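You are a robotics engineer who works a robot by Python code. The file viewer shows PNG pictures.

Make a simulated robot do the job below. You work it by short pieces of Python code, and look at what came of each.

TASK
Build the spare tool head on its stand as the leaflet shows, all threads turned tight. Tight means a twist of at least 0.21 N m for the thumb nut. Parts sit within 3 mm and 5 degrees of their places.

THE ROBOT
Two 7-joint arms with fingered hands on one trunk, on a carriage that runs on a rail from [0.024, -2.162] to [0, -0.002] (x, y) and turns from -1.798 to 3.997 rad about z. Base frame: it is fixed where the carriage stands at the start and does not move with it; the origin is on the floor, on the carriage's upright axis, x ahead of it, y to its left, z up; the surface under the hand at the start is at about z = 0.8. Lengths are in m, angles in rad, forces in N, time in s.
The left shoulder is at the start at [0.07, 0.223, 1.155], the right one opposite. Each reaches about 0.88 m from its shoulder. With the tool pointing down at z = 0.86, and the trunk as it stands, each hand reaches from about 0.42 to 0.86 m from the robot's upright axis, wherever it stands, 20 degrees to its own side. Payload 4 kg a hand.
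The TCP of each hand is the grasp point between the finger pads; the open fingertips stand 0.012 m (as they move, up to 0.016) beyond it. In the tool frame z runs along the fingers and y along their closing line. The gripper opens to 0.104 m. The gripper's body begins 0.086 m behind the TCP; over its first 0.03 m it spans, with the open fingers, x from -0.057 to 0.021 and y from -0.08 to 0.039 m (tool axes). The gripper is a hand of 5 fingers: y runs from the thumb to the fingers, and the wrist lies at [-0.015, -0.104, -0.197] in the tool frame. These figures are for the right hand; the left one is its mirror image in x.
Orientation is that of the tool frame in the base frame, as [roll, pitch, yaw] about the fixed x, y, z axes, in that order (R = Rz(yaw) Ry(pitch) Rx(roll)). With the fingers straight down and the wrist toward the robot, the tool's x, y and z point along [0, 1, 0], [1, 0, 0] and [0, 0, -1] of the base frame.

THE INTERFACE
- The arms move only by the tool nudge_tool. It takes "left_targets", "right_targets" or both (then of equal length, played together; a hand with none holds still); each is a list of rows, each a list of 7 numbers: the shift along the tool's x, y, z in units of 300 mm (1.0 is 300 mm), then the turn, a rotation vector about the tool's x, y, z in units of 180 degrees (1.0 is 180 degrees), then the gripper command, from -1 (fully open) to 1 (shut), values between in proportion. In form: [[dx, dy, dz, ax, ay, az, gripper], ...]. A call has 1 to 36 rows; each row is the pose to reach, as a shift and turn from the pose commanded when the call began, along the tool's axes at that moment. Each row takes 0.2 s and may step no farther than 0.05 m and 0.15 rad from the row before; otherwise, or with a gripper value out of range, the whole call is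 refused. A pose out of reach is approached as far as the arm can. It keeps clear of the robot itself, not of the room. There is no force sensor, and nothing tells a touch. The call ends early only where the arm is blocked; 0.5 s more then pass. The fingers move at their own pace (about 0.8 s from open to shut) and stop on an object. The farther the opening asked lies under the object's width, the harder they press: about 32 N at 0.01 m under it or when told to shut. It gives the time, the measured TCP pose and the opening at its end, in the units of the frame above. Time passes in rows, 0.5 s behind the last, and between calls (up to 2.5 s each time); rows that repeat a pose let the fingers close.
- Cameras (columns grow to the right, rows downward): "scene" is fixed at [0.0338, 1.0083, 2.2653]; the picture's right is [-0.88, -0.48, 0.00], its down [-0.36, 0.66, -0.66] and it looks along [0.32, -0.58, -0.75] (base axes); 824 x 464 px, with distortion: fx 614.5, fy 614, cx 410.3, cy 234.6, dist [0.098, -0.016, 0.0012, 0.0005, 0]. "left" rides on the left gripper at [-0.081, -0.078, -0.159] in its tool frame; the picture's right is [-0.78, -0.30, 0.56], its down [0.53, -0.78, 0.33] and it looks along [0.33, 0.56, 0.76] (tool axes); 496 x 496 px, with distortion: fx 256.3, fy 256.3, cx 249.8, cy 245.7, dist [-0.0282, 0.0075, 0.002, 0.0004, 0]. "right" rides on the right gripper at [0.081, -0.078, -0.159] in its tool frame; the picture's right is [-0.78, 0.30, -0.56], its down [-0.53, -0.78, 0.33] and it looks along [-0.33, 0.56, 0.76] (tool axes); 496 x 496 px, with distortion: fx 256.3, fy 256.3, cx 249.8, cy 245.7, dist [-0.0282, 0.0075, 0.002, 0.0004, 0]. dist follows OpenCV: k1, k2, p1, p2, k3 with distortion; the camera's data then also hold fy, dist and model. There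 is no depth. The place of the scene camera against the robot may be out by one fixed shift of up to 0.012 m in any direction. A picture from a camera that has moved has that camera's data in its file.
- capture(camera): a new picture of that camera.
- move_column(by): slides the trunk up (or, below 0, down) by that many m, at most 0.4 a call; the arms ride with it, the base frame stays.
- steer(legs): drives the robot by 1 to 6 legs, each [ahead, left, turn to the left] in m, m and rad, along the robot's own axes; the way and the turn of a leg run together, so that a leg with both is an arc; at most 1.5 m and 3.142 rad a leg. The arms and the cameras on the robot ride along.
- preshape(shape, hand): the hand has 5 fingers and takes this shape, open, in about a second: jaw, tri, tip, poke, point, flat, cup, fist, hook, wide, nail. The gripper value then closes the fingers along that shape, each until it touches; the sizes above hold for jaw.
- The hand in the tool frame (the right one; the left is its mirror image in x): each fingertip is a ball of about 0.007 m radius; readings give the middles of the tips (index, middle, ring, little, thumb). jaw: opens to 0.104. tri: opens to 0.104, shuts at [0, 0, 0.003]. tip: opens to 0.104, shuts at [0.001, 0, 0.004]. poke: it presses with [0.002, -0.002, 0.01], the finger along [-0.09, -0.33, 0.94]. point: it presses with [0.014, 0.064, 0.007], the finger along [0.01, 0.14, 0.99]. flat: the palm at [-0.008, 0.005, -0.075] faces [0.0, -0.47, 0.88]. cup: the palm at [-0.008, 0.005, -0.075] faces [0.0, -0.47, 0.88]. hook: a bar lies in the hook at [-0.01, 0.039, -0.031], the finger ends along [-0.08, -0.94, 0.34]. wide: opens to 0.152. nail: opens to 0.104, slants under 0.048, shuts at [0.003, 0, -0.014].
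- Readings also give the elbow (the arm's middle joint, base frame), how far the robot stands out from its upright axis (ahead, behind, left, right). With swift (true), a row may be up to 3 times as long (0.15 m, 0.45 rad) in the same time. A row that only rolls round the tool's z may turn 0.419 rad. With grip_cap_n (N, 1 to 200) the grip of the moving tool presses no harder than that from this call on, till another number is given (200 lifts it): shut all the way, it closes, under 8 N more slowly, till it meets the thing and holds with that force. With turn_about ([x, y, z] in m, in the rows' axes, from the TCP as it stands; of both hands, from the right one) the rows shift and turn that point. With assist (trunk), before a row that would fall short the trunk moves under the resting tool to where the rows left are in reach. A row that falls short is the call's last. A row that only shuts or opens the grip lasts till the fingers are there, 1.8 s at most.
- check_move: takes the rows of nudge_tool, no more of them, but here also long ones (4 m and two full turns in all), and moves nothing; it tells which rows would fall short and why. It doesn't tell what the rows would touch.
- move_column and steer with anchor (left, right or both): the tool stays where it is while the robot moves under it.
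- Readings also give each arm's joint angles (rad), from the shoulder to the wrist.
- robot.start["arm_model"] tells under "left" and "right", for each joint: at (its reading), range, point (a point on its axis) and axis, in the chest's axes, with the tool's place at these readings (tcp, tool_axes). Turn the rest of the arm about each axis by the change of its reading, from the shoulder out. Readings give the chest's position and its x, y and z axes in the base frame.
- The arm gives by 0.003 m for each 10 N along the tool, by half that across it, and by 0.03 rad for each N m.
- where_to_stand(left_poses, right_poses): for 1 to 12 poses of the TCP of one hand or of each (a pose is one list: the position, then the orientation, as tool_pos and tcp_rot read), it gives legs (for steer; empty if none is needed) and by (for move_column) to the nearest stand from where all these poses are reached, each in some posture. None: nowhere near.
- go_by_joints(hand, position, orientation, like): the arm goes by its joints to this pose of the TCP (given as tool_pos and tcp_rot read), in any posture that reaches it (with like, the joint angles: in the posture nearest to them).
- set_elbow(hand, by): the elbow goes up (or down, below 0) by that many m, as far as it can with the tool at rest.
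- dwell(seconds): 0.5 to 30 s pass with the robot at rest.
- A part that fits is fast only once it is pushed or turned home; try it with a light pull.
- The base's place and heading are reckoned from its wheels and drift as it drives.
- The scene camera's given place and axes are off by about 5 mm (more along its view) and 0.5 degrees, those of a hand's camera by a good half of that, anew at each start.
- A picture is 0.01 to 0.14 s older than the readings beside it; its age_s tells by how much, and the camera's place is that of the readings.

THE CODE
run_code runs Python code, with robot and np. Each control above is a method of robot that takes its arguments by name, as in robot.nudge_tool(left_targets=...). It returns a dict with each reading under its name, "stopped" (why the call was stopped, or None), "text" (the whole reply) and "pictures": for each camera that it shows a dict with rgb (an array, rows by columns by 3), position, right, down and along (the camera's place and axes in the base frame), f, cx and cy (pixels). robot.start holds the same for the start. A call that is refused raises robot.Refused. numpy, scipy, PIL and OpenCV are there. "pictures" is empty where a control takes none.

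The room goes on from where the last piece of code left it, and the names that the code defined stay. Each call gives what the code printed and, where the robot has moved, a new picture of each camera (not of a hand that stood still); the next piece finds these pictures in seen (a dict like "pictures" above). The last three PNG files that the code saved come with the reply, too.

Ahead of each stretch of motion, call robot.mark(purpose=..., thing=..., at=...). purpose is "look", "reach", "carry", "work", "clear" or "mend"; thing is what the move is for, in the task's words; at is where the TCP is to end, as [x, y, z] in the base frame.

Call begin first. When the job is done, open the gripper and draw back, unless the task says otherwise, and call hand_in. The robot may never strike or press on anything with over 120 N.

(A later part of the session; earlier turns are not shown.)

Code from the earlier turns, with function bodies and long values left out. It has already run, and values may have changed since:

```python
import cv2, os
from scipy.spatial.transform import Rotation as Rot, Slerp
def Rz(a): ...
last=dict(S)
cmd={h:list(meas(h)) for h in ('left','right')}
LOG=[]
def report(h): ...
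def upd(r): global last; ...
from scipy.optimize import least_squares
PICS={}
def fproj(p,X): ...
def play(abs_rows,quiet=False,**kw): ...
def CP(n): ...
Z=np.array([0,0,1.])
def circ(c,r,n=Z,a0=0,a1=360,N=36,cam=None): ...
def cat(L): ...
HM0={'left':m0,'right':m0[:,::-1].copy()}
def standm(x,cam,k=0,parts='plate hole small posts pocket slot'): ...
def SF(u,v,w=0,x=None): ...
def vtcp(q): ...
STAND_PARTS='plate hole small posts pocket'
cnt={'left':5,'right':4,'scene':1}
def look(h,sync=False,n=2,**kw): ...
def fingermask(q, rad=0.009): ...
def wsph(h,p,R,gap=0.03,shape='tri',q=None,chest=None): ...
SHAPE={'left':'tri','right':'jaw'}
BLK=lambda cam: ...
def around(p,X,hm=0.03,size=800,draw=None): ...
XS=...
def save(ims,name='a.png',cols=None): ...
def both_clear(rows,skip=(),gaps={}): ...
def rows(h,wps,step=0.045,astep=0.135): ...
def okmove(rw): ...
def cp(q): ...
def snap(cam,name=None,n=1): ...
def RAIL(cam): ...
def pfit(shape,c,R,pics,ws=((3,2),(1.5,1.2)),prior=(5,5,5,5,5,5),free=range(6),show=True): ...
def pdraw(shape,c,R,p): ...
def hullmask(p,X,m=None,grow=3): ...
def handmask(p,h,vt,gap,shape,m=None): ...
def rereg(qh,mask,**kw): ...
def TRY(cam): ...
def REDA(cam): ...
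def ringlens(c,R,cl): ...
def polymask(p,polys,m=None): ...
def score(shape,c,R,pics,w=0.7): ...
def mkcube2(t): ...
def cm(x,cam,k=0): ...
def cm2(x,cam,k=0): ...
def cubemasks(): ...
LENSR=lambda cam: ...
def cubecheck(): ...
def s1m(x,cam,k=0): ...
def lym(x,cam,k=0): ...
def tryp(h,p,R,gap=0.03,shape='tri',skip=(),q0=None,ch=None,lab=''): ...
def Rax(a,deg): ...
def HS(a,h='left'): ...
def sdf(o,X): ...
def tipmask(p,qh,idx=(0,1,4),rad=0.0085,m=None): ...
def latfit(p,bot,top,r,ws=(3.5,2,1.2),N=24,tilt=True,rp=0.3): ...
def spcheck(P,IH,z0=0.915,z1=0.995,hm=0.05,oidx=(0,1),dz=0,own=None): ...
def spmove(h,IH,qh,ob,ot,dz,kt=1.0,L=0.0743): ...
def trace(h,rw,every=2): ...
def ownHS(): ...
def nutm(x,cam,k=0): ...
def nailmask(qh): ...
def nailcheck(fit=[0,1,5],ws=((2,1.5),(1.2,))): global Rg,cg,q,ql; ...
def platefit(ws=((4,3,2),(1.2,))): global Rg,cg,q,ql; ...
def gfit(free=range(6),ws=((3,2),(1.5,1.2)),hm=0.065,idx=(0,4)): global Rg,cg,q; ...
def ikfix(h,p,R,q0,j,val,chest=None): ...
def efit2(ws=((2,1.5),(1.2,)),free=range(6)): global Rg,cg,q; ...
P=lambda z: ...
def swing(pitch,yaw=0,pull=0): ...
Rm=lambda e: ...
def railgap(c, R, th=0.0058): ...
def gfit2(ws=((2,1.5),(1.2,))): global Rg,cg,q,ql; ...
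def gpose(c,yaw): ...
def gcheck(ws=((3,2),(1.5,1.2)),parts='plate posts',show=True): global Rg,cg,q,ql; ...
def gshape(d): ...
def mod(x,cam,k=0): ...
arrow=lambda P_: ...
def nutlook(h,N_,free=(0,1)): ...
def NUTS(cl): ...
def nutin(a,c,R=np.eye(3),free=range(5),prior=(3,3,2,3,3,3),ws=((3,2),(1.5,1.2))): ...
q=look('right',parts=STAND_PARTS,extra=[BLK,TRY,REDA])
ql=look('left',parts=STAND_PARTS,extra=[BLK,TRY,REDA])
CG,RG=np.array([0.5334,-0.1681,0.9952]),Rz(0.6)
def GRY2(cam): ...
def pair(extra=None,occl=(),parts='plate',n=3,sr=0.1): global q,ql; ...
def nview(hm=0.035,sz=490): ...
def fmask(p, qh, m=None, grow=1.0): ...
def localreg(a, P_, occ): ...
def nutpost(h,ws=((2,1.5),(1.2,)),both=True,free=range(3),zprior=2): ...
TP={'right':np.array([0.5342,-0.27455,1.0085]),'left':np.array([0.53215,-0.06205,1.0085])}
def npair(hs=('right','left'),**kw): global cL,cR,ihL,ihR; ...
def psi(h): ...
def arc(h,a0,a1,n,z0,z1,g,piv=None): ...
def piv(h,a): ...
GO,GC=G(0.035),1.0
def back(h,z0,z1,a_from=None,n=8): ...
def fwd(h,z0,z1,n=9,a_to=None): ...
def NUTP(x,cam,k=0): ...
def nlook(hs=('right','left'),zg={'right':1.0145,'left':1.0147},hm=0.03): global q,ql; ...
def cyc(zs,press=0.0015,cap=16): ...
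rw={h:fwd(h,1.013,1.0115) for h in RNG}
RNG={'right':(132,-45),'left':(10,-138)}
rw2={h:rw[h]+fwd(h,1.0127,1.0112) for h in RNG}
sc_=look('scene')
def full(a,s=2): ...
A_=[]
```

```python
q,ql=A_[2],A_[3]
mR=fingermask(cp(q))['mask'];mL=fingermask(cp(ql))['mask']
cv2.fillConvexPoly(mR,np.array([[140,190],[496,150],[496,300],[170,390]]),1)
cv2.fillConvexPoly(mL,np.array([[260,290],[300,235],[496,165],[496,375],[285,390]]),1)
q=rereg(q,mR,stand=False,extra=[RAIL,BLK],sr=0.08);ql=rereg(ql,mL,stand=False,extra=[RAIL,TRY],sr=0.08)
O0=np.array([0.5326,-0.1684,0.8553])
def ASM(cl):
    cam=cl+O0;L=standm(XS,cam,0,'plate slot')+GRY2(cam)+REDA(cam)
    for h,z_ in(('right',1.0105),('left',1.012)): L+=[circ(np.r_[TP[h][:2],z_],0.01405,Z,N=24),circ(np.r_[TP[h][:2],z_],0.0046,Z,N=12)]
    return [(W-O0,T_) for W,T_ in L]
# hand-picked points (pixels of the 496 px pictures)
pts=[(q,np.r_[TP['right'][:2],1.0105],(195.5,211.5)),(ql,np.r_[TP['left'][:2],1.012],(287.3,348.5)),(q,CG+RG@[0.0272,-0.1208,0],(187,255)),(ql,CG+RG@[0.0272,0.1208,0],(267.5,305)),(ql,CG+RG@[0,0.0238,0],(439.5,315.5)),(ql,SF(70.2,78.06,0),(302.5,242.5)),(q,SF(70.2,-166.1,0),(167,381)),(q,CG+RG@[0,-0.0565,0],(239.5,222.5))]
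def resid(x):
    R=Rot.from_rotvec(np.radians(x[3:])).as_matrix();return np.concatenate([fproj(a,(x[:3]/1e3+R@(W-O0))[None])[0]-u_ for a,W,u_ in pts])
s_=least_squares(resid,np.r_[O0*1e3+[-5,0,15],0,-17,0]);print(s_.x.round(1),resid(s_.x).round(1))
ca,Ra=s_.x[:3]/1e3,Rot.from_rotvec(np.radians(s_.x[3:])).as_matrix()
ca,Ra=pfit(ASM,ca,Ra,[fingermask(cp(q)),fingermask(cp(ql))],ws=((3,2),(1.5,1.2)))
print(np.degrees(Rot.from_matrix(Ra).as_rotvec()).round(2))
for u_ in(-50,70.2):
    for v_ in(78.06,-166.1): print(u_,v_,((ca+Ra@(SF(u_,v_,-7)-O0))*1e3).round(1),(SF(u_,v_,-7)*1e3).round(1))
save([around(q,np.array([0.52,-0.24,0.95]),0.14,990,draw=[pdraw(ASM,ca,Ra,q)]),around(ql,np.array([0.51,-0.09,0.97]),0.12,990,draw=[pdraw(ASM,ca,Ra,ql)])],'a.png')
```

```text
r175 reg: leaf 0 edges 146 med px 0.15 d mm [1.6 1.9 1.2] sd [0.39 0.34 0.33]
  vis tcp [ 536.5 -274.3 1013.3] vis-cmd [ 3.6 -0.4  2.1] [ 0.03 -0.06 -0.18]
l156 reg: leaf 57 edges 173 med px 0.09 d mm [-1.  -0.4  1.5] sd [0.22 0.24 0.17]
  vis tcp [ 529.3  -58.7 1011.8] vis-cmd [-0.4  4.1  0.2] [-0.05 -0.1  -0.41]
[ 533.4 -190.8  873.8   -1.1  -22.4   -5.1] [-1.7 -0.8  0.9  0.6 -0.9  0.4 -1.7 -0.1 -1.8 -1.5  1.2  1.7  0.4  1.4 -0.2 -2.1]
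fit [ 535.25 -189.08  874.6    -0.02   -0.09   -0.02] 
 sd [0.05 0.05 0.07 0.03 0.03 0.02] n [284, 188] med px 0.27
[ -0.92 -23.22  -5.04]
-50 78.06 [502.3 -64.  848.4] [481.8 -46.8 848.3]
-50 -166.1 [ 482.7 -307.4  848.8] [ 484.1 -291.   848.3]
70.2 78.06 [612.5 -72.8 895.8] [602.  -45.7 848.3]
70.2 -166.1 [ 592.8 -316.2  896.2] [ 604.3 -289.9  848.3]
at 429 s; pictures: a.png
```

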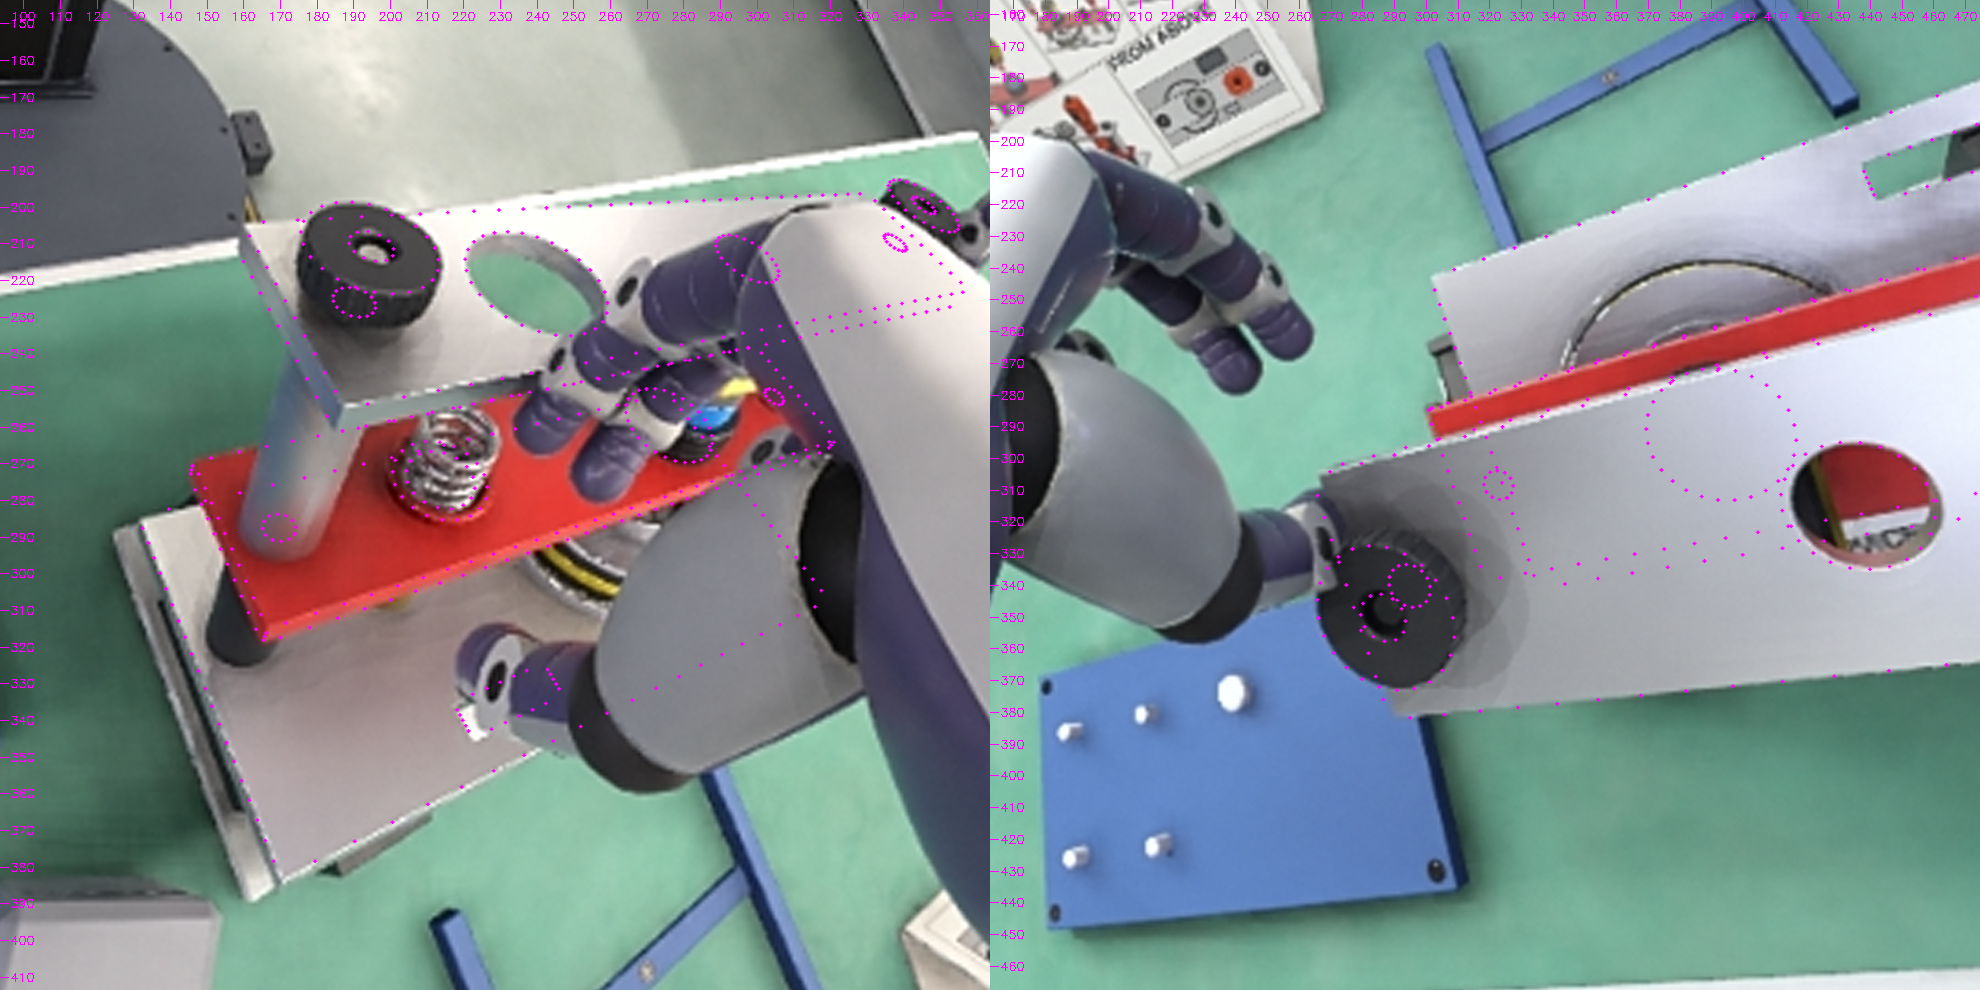

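```python
def views(P_,hm,names=None,k=8,sz=490,draw=None):
    out=[]
    for n_ in PICS:
        try: a=CP(n_)
        except Exception: continue
        if a.get('hand','scene')=='scene': continue
        d_=P_-a['position'];z_=d_@a['along']
        if z_<0.05: continue
        uv=fproj(a,P_[None])[0]
        if uv.min()<25 or uv.max()>470: continue
        if HM0[a['hand']][int(uv[1]),int(uv[0])]: continue
        out.append((np.linalg.norm(d_),n_,np.degrees(np.arctan2(-d_[1],-d_[0])).round(0),np.degrees(np.arcsin(-d_[2]/np.linalg.norm(d_))).round(0)))
    return sorted(out)
for nm_,P_ in(('right end',np.array([0.543,-0.295,0.848])),('left end',np.array([0.543,-0.042,0.848]))):
    print(nm_,[(round(d_*1e3),n_,int(az),int(el)) for d_,n_,az,el in views(P_,0.08)][:70])
```

```text
right end [(231, 'r24', 170, 36), (231, 'r25', 170, 36), (239, 'r72', 27, 71), (249, 'r39', -175, 42), (251, 'r40', -175, 43), (254, 'r71', 27, 72), (255, 'r26', 170, 43), (256, 'r74', -147, 41), (257, 'r75', -147, 41), (261, 'r161', -172, 33), (269, 'l85', 171, 63), (269, 'l84', 171, 63), (271, 'r163', -172, 35), (271, 'l82', 172, 64), (272, 'l81', 172, 64), (273, 'l83', 172, 64), (273, 'l80', 172, 64), (276, 'r38', -175, 48), (277, 'l79', 165, 65), (277, 'r18', -147, 39), (277, 'r23', 168, 48), (279, 'r17', -147, 39), (281, 'l78', 165, 65), (284, 'r73', -147, 47), (285, 'r55', -160, 78), (285, 'r56', -159, 78), (286, 'l77', 168, 68), (287, 'r46', 117, 41), (288, 'r45', 117, 41), (293, 'r41', -174, 51), (296, 'r19', -147, 44), (298, 'r33', 127, 39), (299, 'r36', 114, 43), (304, 'r70', 27, 75), (306, 'r16', -147, 45), (309, 'r44', 117, 45), (315, 'l105', 174, 66), (324, 'r159', 162, 74), (325, 'r160', 162, 74), (327, 'l93', 128, 51), (327, 'r43', 116, 48), (327, 'r69', 27, 76), (328, 'r94',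 -134, 59), (328, 'r95', -134, 59), (329, 'r84', -134, 59), (329, 'r85', -134, 59), (329, 'r93', -134, 59), (329, 'r90', -134, 59), (329, 'r91', -134, 59), (329, 'r97', -134, 59), (329, 'r88', -134, 59), (329, 'r87', -134, 59), (329, 'r89', -134, 59), (329, 'r92', -134, 59), (329, 'r86', -134, 59), (329, 'r96', -134, 59), (330, 'r83', -134, 59), (332, 'r79', 123, 47), (335, 'r158', 162, 75), (336, 'l92', 128, 52), (339, 'r174', -99, 74), (340, 'r68', 26, 77), (340, 'r172', -102, 74), (340, 'r171', -102, 74), (340, 'r151', 161, 74), (340, 'r175', -99, 74), (340, 'r173', -99, 74), (340, 'l91', 128, 52), (340, 'r155', 161, 75), (342, 'r152', 160, 74)]
left end [(239, 'r48', -178, 46), (240, 'r49', -179, 47), (243, 'r22', -153, 48), (248, 'l26', 170, 25), (248, 'l32', 170, 25), (248, 'l38', 170, 25), (249, 'l24', 170, 25), (249, 'l25', 170, 25), (249, 'l34', 170, 25), (249, 'l40', 170, 25), (249, 'l23', 170, 25), (249, 'l28', 170, 25), (249, 'l37', 170, 25), (249, 'l27', 170, 25), (249, 'l41', 170, 25), (249, 'l39', 170, 26), (249, 'l29', 170, 25), (249, 'l42', 170, 25), (249, 'l30', 170, 25), (249, 'l35', 170, 25), (249, 'l51', -157, 66), (250, 'l43', 170, 25), (250, 'l36', 170, 25), (250, 'l31', 170, 25), (250, 'r21', -154, 50), (251, 'l33', 170, 25), (260, 'r20', -153, 57), (269, 'l52', 149, 48), (275, 'r47', -179, 53), (279, 'r79', -153, 60), (291, 'r78', -153, 62), (297, 'l93', -145, 58), (298, 'r77', -153, 62), (300, 'l50', -157, 70), (305, 'l96', 135, 52), (305, 'r76', -153, 63), (306, 'l98', 135, 52), (306, 'l97', 135, 52), (306, 'l95', 135, 52), (306, 'l94', 135, 52), (307, 'l92', -145, 59), (311, 'l91', -145, 60), (313, 'l73', 155, 49), (313, 'l71', 155, 49), (313, 'l72', 155, 49), (314, 'l75', 155, 49), (314, 'l74', 155, 49), (314, 'l90', -146, 62), (315, 'l76', 155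, 49), (321, 'r72', -72, 45), (333, 'r71', -72, 47), (337, 'l151', 100, 73), (340, 'r102', -118, 57), (340, 'r101', -118, 57), (343, 'r100', -118, 57), (347, 'r99', -118, 57), (348, 'r98', -119, 58), (350, 'l155', -126, 67), (350, 'l150', 179, 70), (351, 'l149', 179, 70), (351, 'l156', -126, 67), (352, 'l154', -125, 67), (353, 'l79', -117, 45), (354, 'l153', -135, 67), (354, 'l148', 179, 70), (355, 'l152', -135, 67), (356, 'l147', 179, 70), (357, 'l85', -117, 42), (357, 'l78', -117, 46), (357, 'l84', -117, 42)]
at 429 s; pictures: none, as the robot has not moved
```

```python
PRe=np.array([0.543,-0.295,0.84]);PLe=np.array([0.543,-0.042,0.84])
def bp(a): return cat(standm(XS,a['position'],0,'plate'))[0]
save([around(CP(n_),PRe,0.085,990) for n_ in('r75','r73')],'a.png')
save([around(CP(n_),PRe,0.085,990) for n_ in('r95','r172')],'b.png')
save([around(CP(n_),PLe,0.085,990) for n_ in('l52','l151')],'c.png')
```

```text
at 429 s; pictures: a.png, b.png, c.png
```

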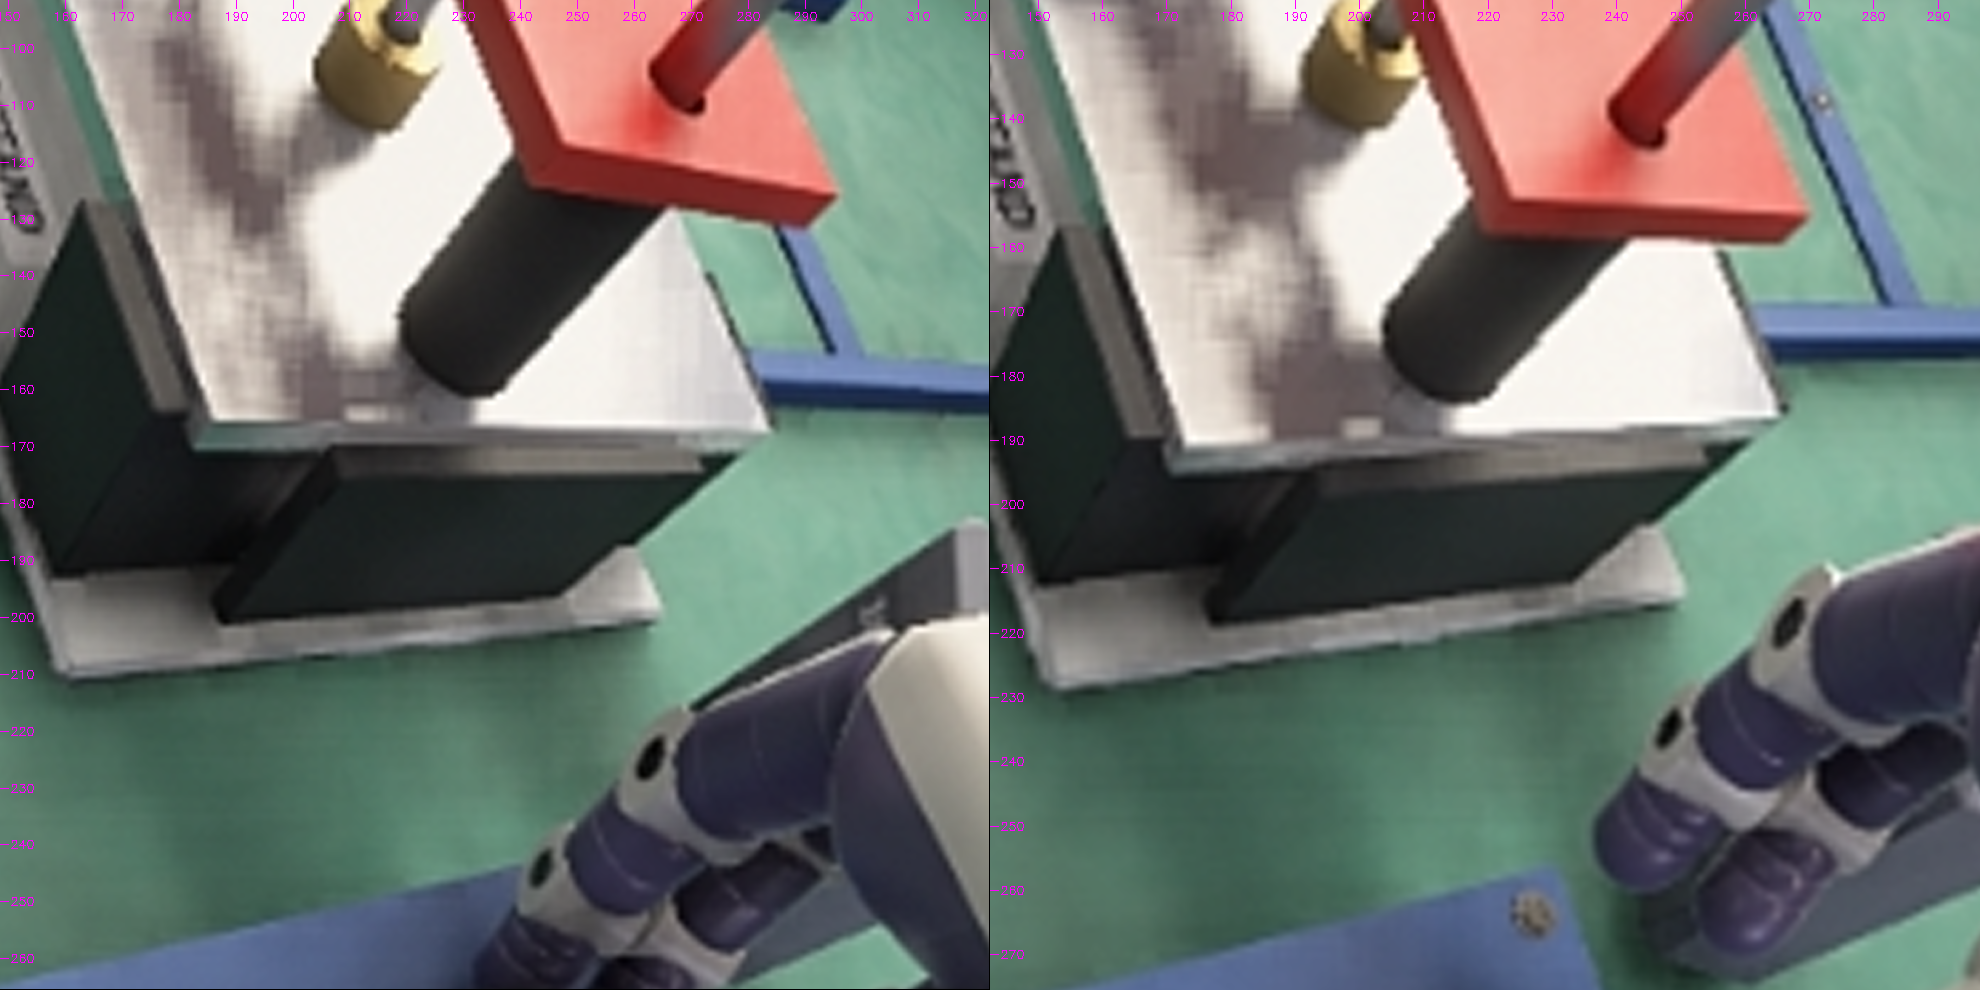

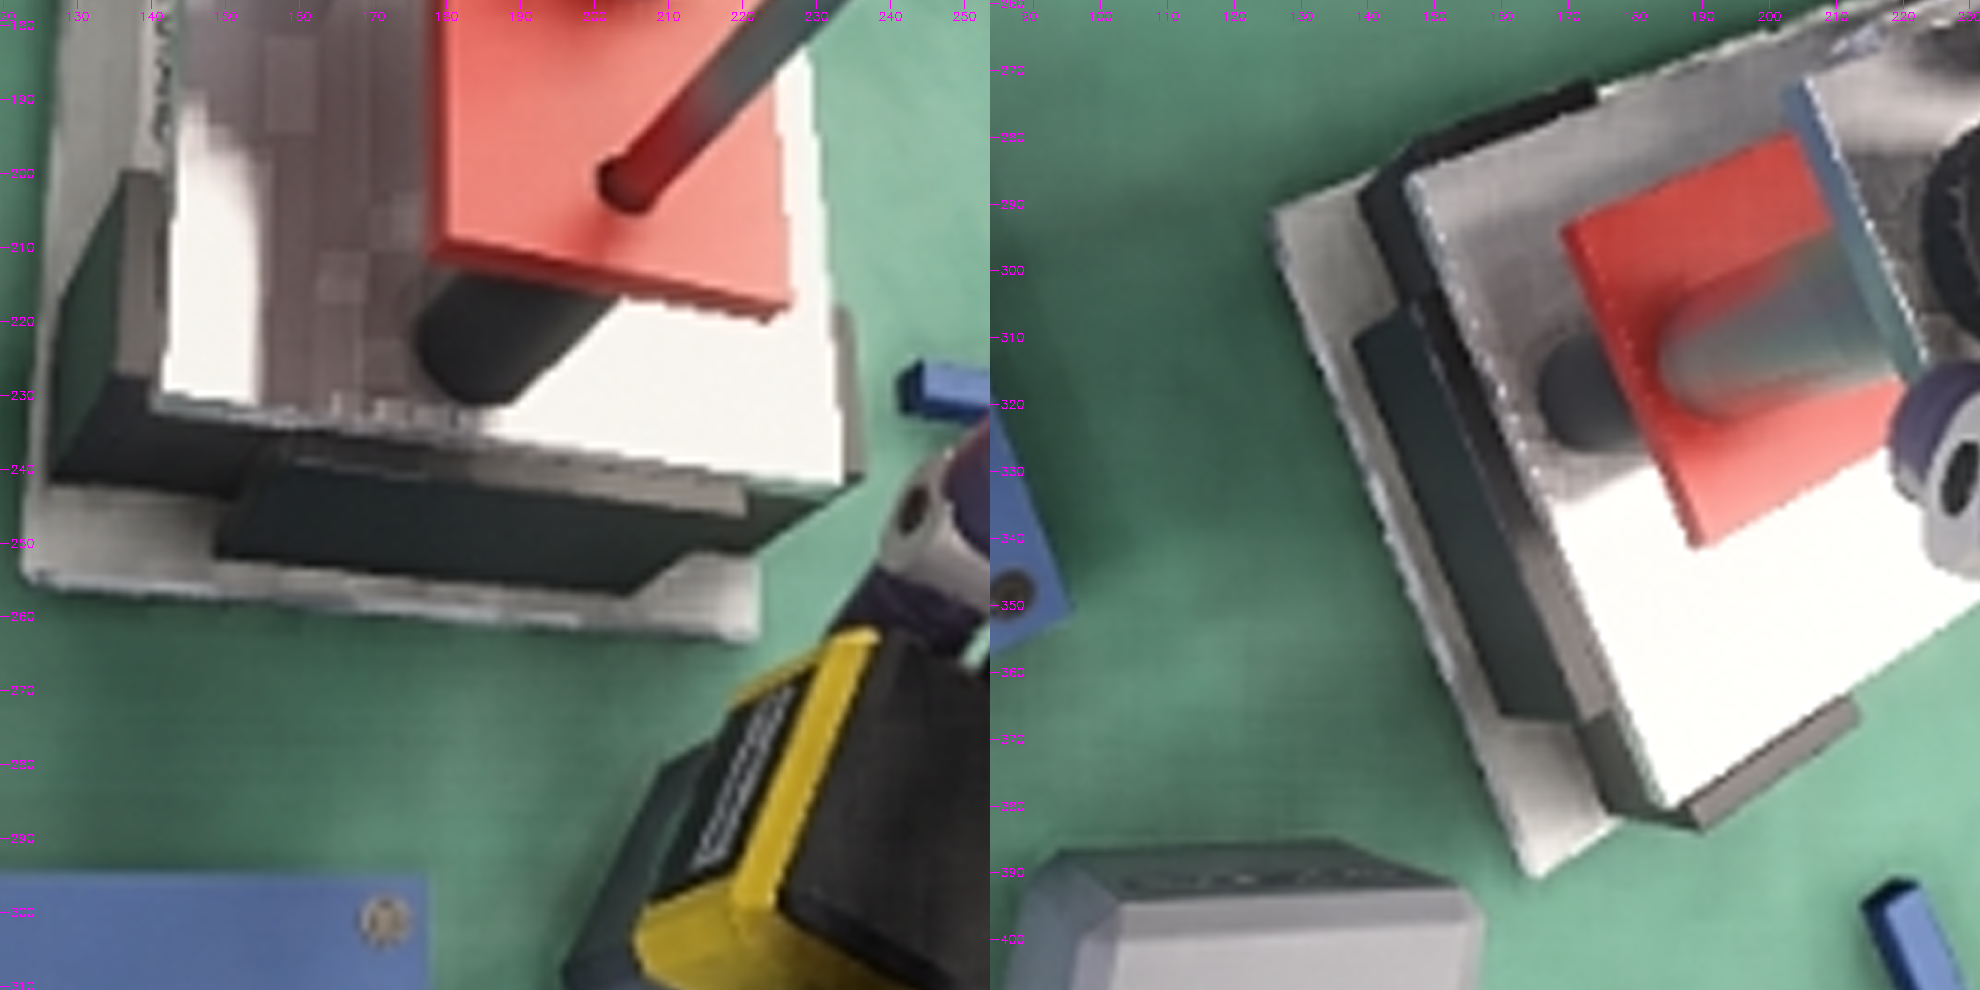

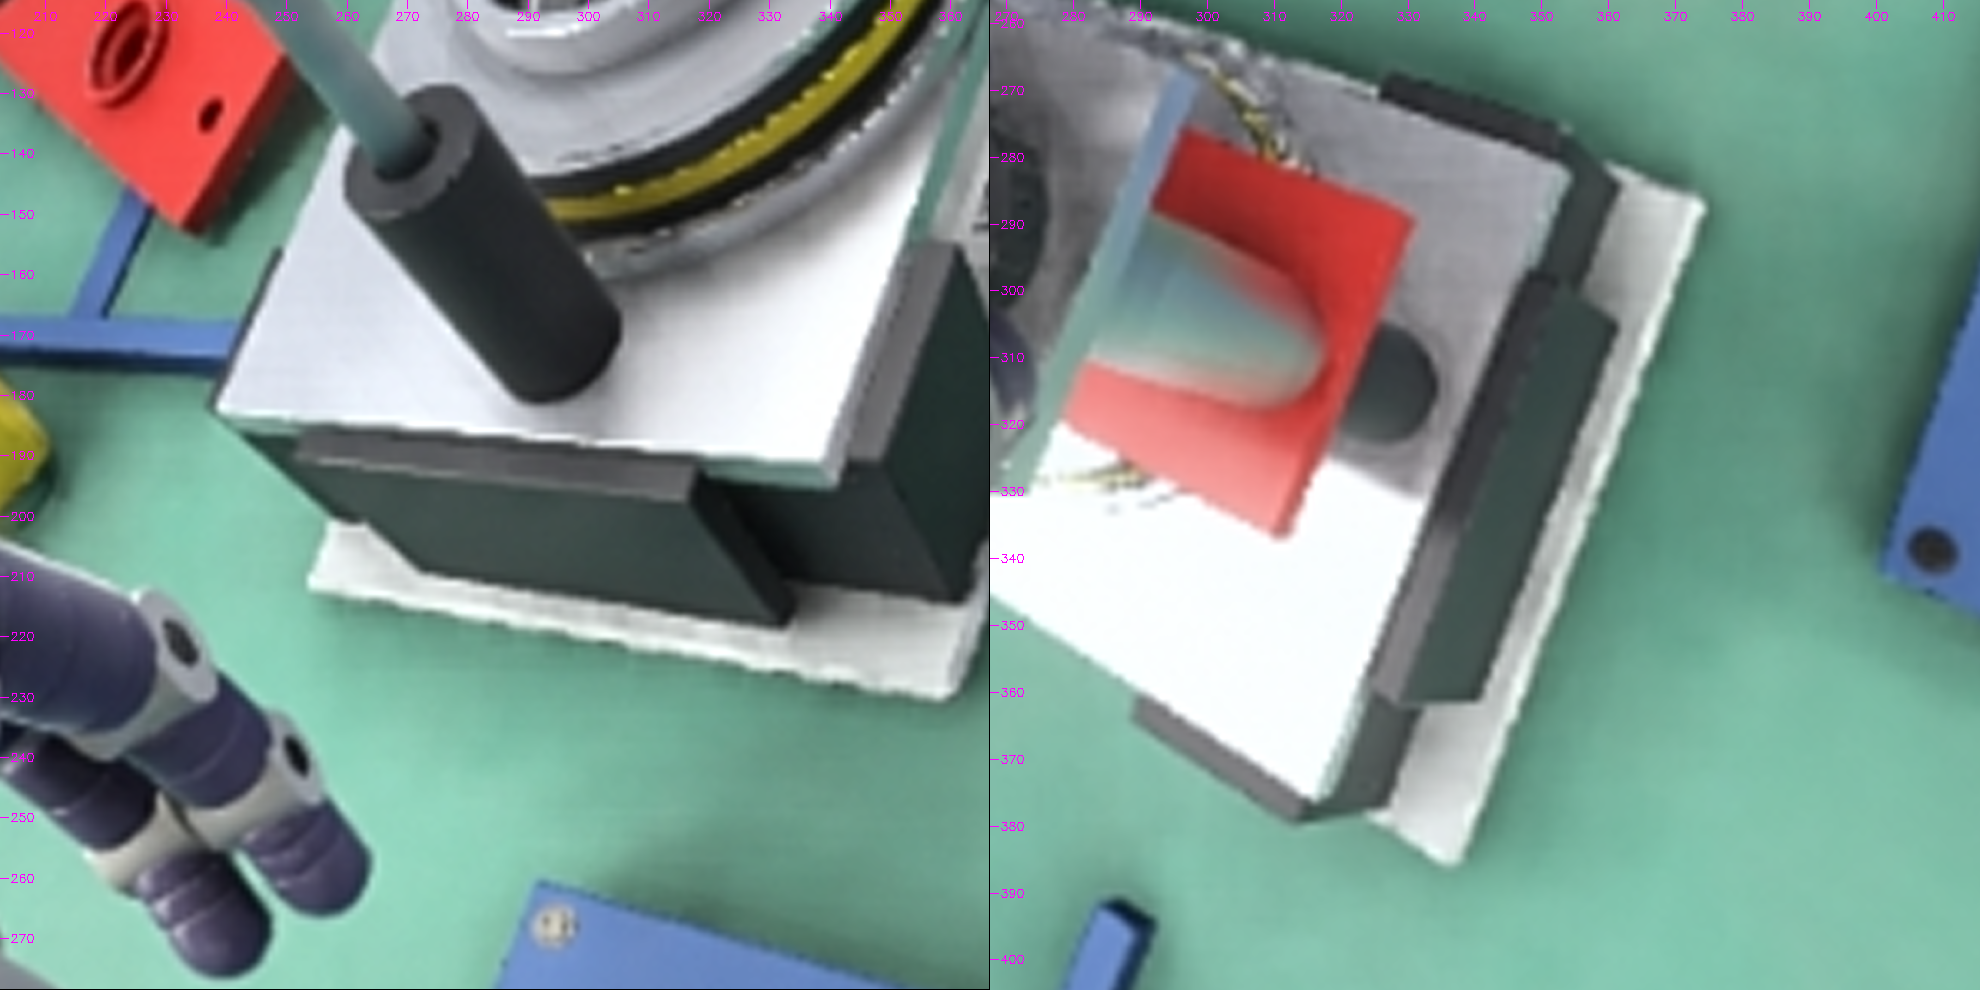

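```python
def tri_(obs,x0=(0.54,-0.2,0.85)):
    ps=[(CP(n_),np.array(u_)) for n_,u_ in obs]
    s_=least_squares(lambda x:np.concatenate([fproj(a,x[None])[0]-u_ for a,u_ in ps]),np.array(x0),x_scale=1e-3)
    l_=Rz(-XS[3])@(s_.x*1e3-XS[:3]);return (s_.x*1e3).round(1),l_.round(1),np.abs(s_.fun).max().round(1)
for nm_,ob in {'Rend front':[('r75',(206.5,174.8)),('r73',(193.5,198)),('r172',(146.5,307))],'Rend back':[('r75',(272,174.5)),('r73',(253.5,193.5)),('r95',(220.5,246)),('r172',(172,368))],
  'Rfront in':[('r75',(163.5,127)),('r73',(153.5,156.5)),('r95',(136.5,199.7)),('r172',(173.2,271.3))],'Rfront out':[('r75',(175.5,164)),('r73',(163.5,189.5)),('r95',(135.5,227.5))],
  'Rback out':[('r95',(236.5,241)),('r172',(190.3,383.5)),('r73',(266.5,185))],'Rback in':[('r95',(234.3,218.5)),('r172',(213.3,366.5))],
  'Lend front':[('l52',(316,197.8)),('l151',(352,298.5))],'Lend back':[('l52',(252,190.5)),('l151',(328.7,361.5))],'Lfront in':[('l52',(360.5,155)),('l151',(326.7,267.3))],'Lfront out':[('l52',(349,191)),('l151',(353.5,276))],'Lback out':[('l52',(237.5,181.5)),('l151',(313.5,379.7))],
  'plate corner top':[('r75',(185.5,165.5)),('r73',(172.3,191)),('r95',(141.5,230.3))],'plate corner bottom':[('r75',(182.7,170.3)),('r73',(170,195)),('r95',(139.7,232.3))]}.items(): print(nm_,*tri_(ob))
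```

```text
Rend front [ 506.5 -295.5  846.9] [ -27.6 -170.9   -8.4] 1.3
Rend back [ 584.6 -296.4  850.7] [  50.5 -172.4   -4.6] 0.6
Rfront in [ 477.7 -251.9  851.3] [ -56.  -126.9   -3.9] 0.3
Rfront out [ 479.  -285.4  848.2] [ -55.1 -160.5   -7.1] 0.6
Rback out [ 611.4 -284.6  850.2] [  77.4 -160.8   -5. ] 0.4
Rback in [ 608.8 -251.5  854.1] [  75.1 -127.8   -1.2] 0.2
Lend front [503.1 -41.5 849.6] [-28.7  83.2  -5.7] 0.4
Lend back [581.3 -40.4 850.5] [49.5 83.6 -4.7] 0.1
Lfront in [476.7 -86.  850.5] [-55.5  38.9  -4.8] 0.2
Lfront out [476.  -51.1 848.6] [-55.9  73.8  -6.7] 0.6
Lback out [608.3 -48.9 851.3] [76.4 74.8 -3.9] 0.4
plate corner top [ 484.5 -290.   853.1] [ -49.6 -165.1   -2.2] 0.7
plate corner bottom [ 484.  -290.7  847.3] [ -50.1 -165.8   -7.9] 0.5
at 429 s; pictures: none, as the robot has not moved
```

```python
robot.mark(purpose='mend',thing='tipped tool head',at=cmd['right'][0].tolist())
upd(robot.dwell(seconds=0.5))
for h in('right','left'): report(h);print(np.array(last[h+'_fingertips'])[[0,1,4]].round(4).tolist())
def asmlook(guess=None,ws=((3,2),(1.5,1.2)),show=True,exR=None,exL=None):
    global q,ql,ca,Ra
    if guess: ca,Ra=guess
    o={}
    for h in('right','left'):
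        cnt[h]+=1;n_=h[0]+str(cnt[h]);snap(h,n_,2);a=CP(n_);a['name']=n_;a['vt']=vtcp(a);o[h]=a
    hull=np.array([ca+Ra@(SF(u_,v_,w_)-O0) for u_,w_ in((-55,-8),(75,-8),(-32,160),(32,160)) for v_ in(-170,82)]);pics=[]
    for h,ex in(('right',exR or [RAIL,BLK]),('left',exL or [RAIL,TRY,BLK])):
        oh='left' if h=='right' else 'right';a=o[h]
        m=handmask(a,oh,o[oh]['vt'],last[oh+'_finger_gap']+0.004,SHAPE[oh],fingermask(cp(a))['mask'])
        o[h]=rereg(a,hullmask(a,hull,m),stand=False,extra=ex,sr=0.08);b=cp(o[h]);b['mask']=m;pics.append(b)
    q,ql=o['right'],o['left']
    ca,Ra=pfit(ASM,ca,Ra,pics,ws=ws)
    print('rotvec',np.degrees(Rot.from_matrix(Ra).as_rotvec()).round(2))
    for nm_,u_,v_ in(('FL',-50,78.06),('FR',-50,-166.1),('BL',70.2,78.06),('BR',70.2,-166.1)): print(nm_,((ca+Ra@(SF(u_,v_,-7)-O0)-SF(u_,v_,-7))*1e3).round(1),end=' ')
    print()
    if show: save([around(a,ca+Ra@[0,s_*0.05,0.08],0.16,990,draw=[pdraw(ASM,ca,Ra,a)]) for a,s_ in((q,-1),(ql,1))],'a.png')
asmlook()
def boxd(X,c,R,half): 
    L_=np.abs((X-c)@R)-half;return np.linalg.norm(np.maximum(L_,0),axis=1)+np.minimum(L_.max(1),0)
def topd(h,p,R,ca_,Ra_,gap=0.035,k=3):
    X,r_,nm=wsph(h,p,R,gap,'tri');c=ca_+Ra_@(CG-Z*0.0036-O0);d_=boxd(X,c,Ra_@RG,np.array([0.0272,0.1208,0.0036]))-r_
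    for hh in TP: d_=np.minimum(d_,boxd(X,ca_+Ra_@(np.r_[TP[hh][:2],1.004]-O0),Ra_,np.array([0.013,0.013,0.009]))-r_)
    return [(nm[i],round(d_[i]*1e3,1),((X[i]-c)@(Ra_@RG)*1e3).round(0).tolist()) for i in np.argsort(d_)[:k]]
print(topd('right',*q['vt'],ca,Ra));print(topd('left',*ql['vt'],ca,Ra))
```

```text
right pos [ 0.5353 -0.2755  1.0119] err mm [ 2.4 -1.7  0.7] rot err deg [ 0.19  0.09 -0.16] gap 0.0362 t 429.9
[[0.0089, 0.0261, 0.0044], [-0.0097, 0.0247, 0.0039], [0.0002, -0.0257, 0.0027]]
left pos [ 0.5296 -0.0597  1.0117] err mm [0.  3.  0.1] rot err deg [-0.09 -0.17 -0.38] gap 0.0334 t 429.9
[[-0.0093, 0.0245, 0.0038], [0.0088, 0.0236, 0.0039], [-0.0003, -0.0244, 0.0033]]
r176 reg: leaf 0 edges 150 med px 0.18 d mm [1.6 1.8 1. ] sd [0.39 0.34 0.35]
  vis tcp [ 536.5 -273.8 1013.2] vis-cmd [3.5 0.  2. ] [ 0.02 -0.07 -0.16]
l157 reg: leaf 57 edges 121 med px 0.07 d mm [-2.1 -0.7  0.7] sd [0.27 0.3  0.19]
  vis tcp [ 529.2  -58.  1011.4] vis-cmd [-0.4  4.7 -0.2] [-0.02 -0.19 -0.41]
fit [ 534.97 -189.38  874.47    0.     -0.1    -0.06] 
 sd [0.05 0.05 0.07 0.03 0.03 0.02] n [278, 189] med px 0.28
rotvec [ -0.92 -23.39  -5.05]
FL [ 20.3 -17.5  -0.1] FR [ -1.6 -16.7   0.2] BL [ 10.1 -27.4  47.6] BR [-11.8 -26.6  48. ] 
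[('index', np.float64(2.7), [38.0, -74.0, -7.0]), ('index', np.float64(3.1), [39.0, -72.0, 1.0]), ('index', np.float64(5.5), [41.0, -71.0, 10.0])]
[('thumb', np.float64(-6.4), [15.0, 124.0, 2.0]), ('thumb', np.float64(-5.9), [16.0, 123.0, 15.0]), ('thumb', np.float64(-4.6), [17.0, 122.0, 27.0])]
at 430 s; pictures: scene, a.png
```

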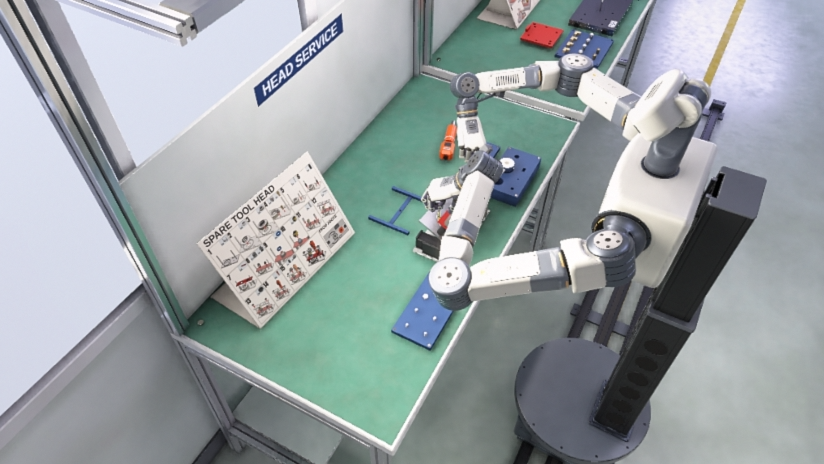

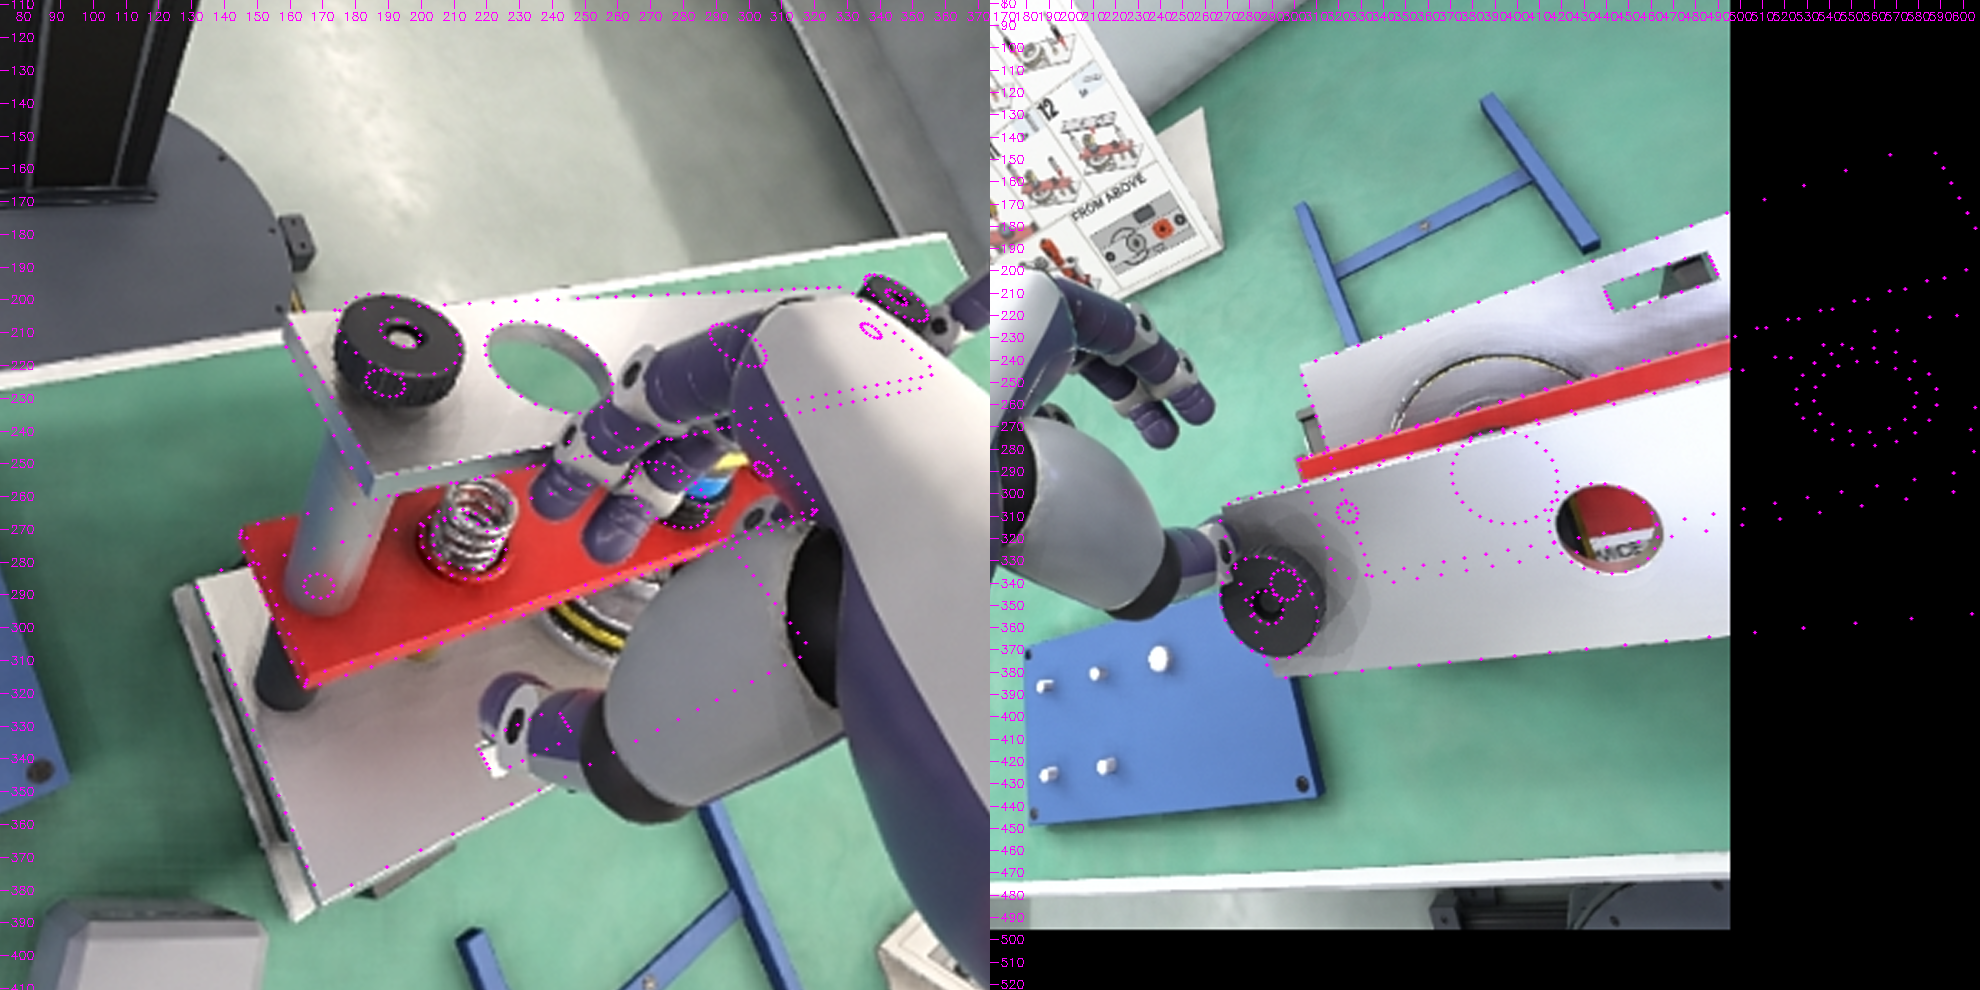

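```python
pr,Rr=cmd['right'];pl,Rl=cmd['left']
pr1=pr+[0.0005,0,-0.003]
print(topd('right',q['vt'][0]+[-0.002,0,-0.005],q['vt'][1],ca,Ra))
robot.mark(purpose='mend',thing='tipped tool head',at=(pr1+[0.06,0,-0.016]).tolist())
rw={'right':[(pr+[0,0,-0.002],Rr,GO),(pr+[-0.0005,0,-0.004],Rr,GO)],'left':[(pl,Rl,GO)]*2+rows('left',[(pl+[0.001,0.012,0],Rl,None,0.003),(pl+[0.002,0.028,0.002],Rl,None,0.005)])}
play(rw)
asmlook()
print(topd('right',*q['vt'],ca,Ra));print(topd('left',*ql['vt'],ca,Ra));print(np.array(last['right_fingertips'])[[0,1,4]].round(4).tolist())
```

```text
[('index', np.float64(-0.7), [36.0, -73.0, -3.0]), ('index', np.float64(0.7), [37.0, -71.0, 6.0]), ('index', np.float64(1.7), [34.0, -74.0, -11.0])]
right pos [ 0.5338 -0.2753  1.0066] err mm [ 1.4 -1.5 -0.6] rot err deg [ 0.28  0.17 -0.21] gap 0.0355 t 432.6
left pos [ 0.5312 -0.0356  1.0124] err mm [-0.4 -0.9 -1.2] rot err deg [-0.11 -0.05 -0.27] gap 0.0349 t 432.6
r177 reg: leaf 0 edges 147 med px 0.17 d mm [ 1.8  1.5 -0.1] sd [0.39 0.33 0.33]
  vis tcp [ 535.4 -274.1 1007.5] vis-cmd [ 3.  -0.2  0.3] [ 0.16  0.05 -0.15]
l158 reg: leaf 61 edges 125 med px 0.06 d mm [ 0.1 -0.3  1.2] sd [0.25 0.28 0.18]
  vis tcp [ 530.9  -34.7 1012.9] vis-cmd [-0.7  0.1 -0.7] [-0.01 -0.03 -0.23]
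fit [ 534.32 -189.24  875.68    0.01   -0.03   -0.  ] 
 sd [0.05 0.06 0.07 0.03 0.03 0.02] n [290, 140] med px 0.25
rotvec [ -0.75 -23.97  -4.94]
FL [ 19.6 -17.4   1. ] FR [ -1.7 -16.7   0.6] BL [  8.9 -27.1  49.8] BR [-12.4 -26.4  49.5] 
[('index', np.float64(1.5), [38.0, -72.0, -5.0]), ('index', np.float64(2.5), [39.0, -71.0, 3.0]), ('index', np.float64(4.8), [36.0, -74.0, -14.0])]
[('thumb', np.float64(15.7), [19.0, 145.0, 27.0]), ('thumb', np.float64(17.0), [18.0, 147.0, 14.0]), ('thumb', np.float64(17.4), [18.0, 148.0, 1.0])]
[[0.0077, 0.0229, 0.0032], [-0.0097, 0.0247, 0.0039], [0.0002, -0.0257, 0.0027]]
at 433 s; pictures: scene, right, left, a.png
```

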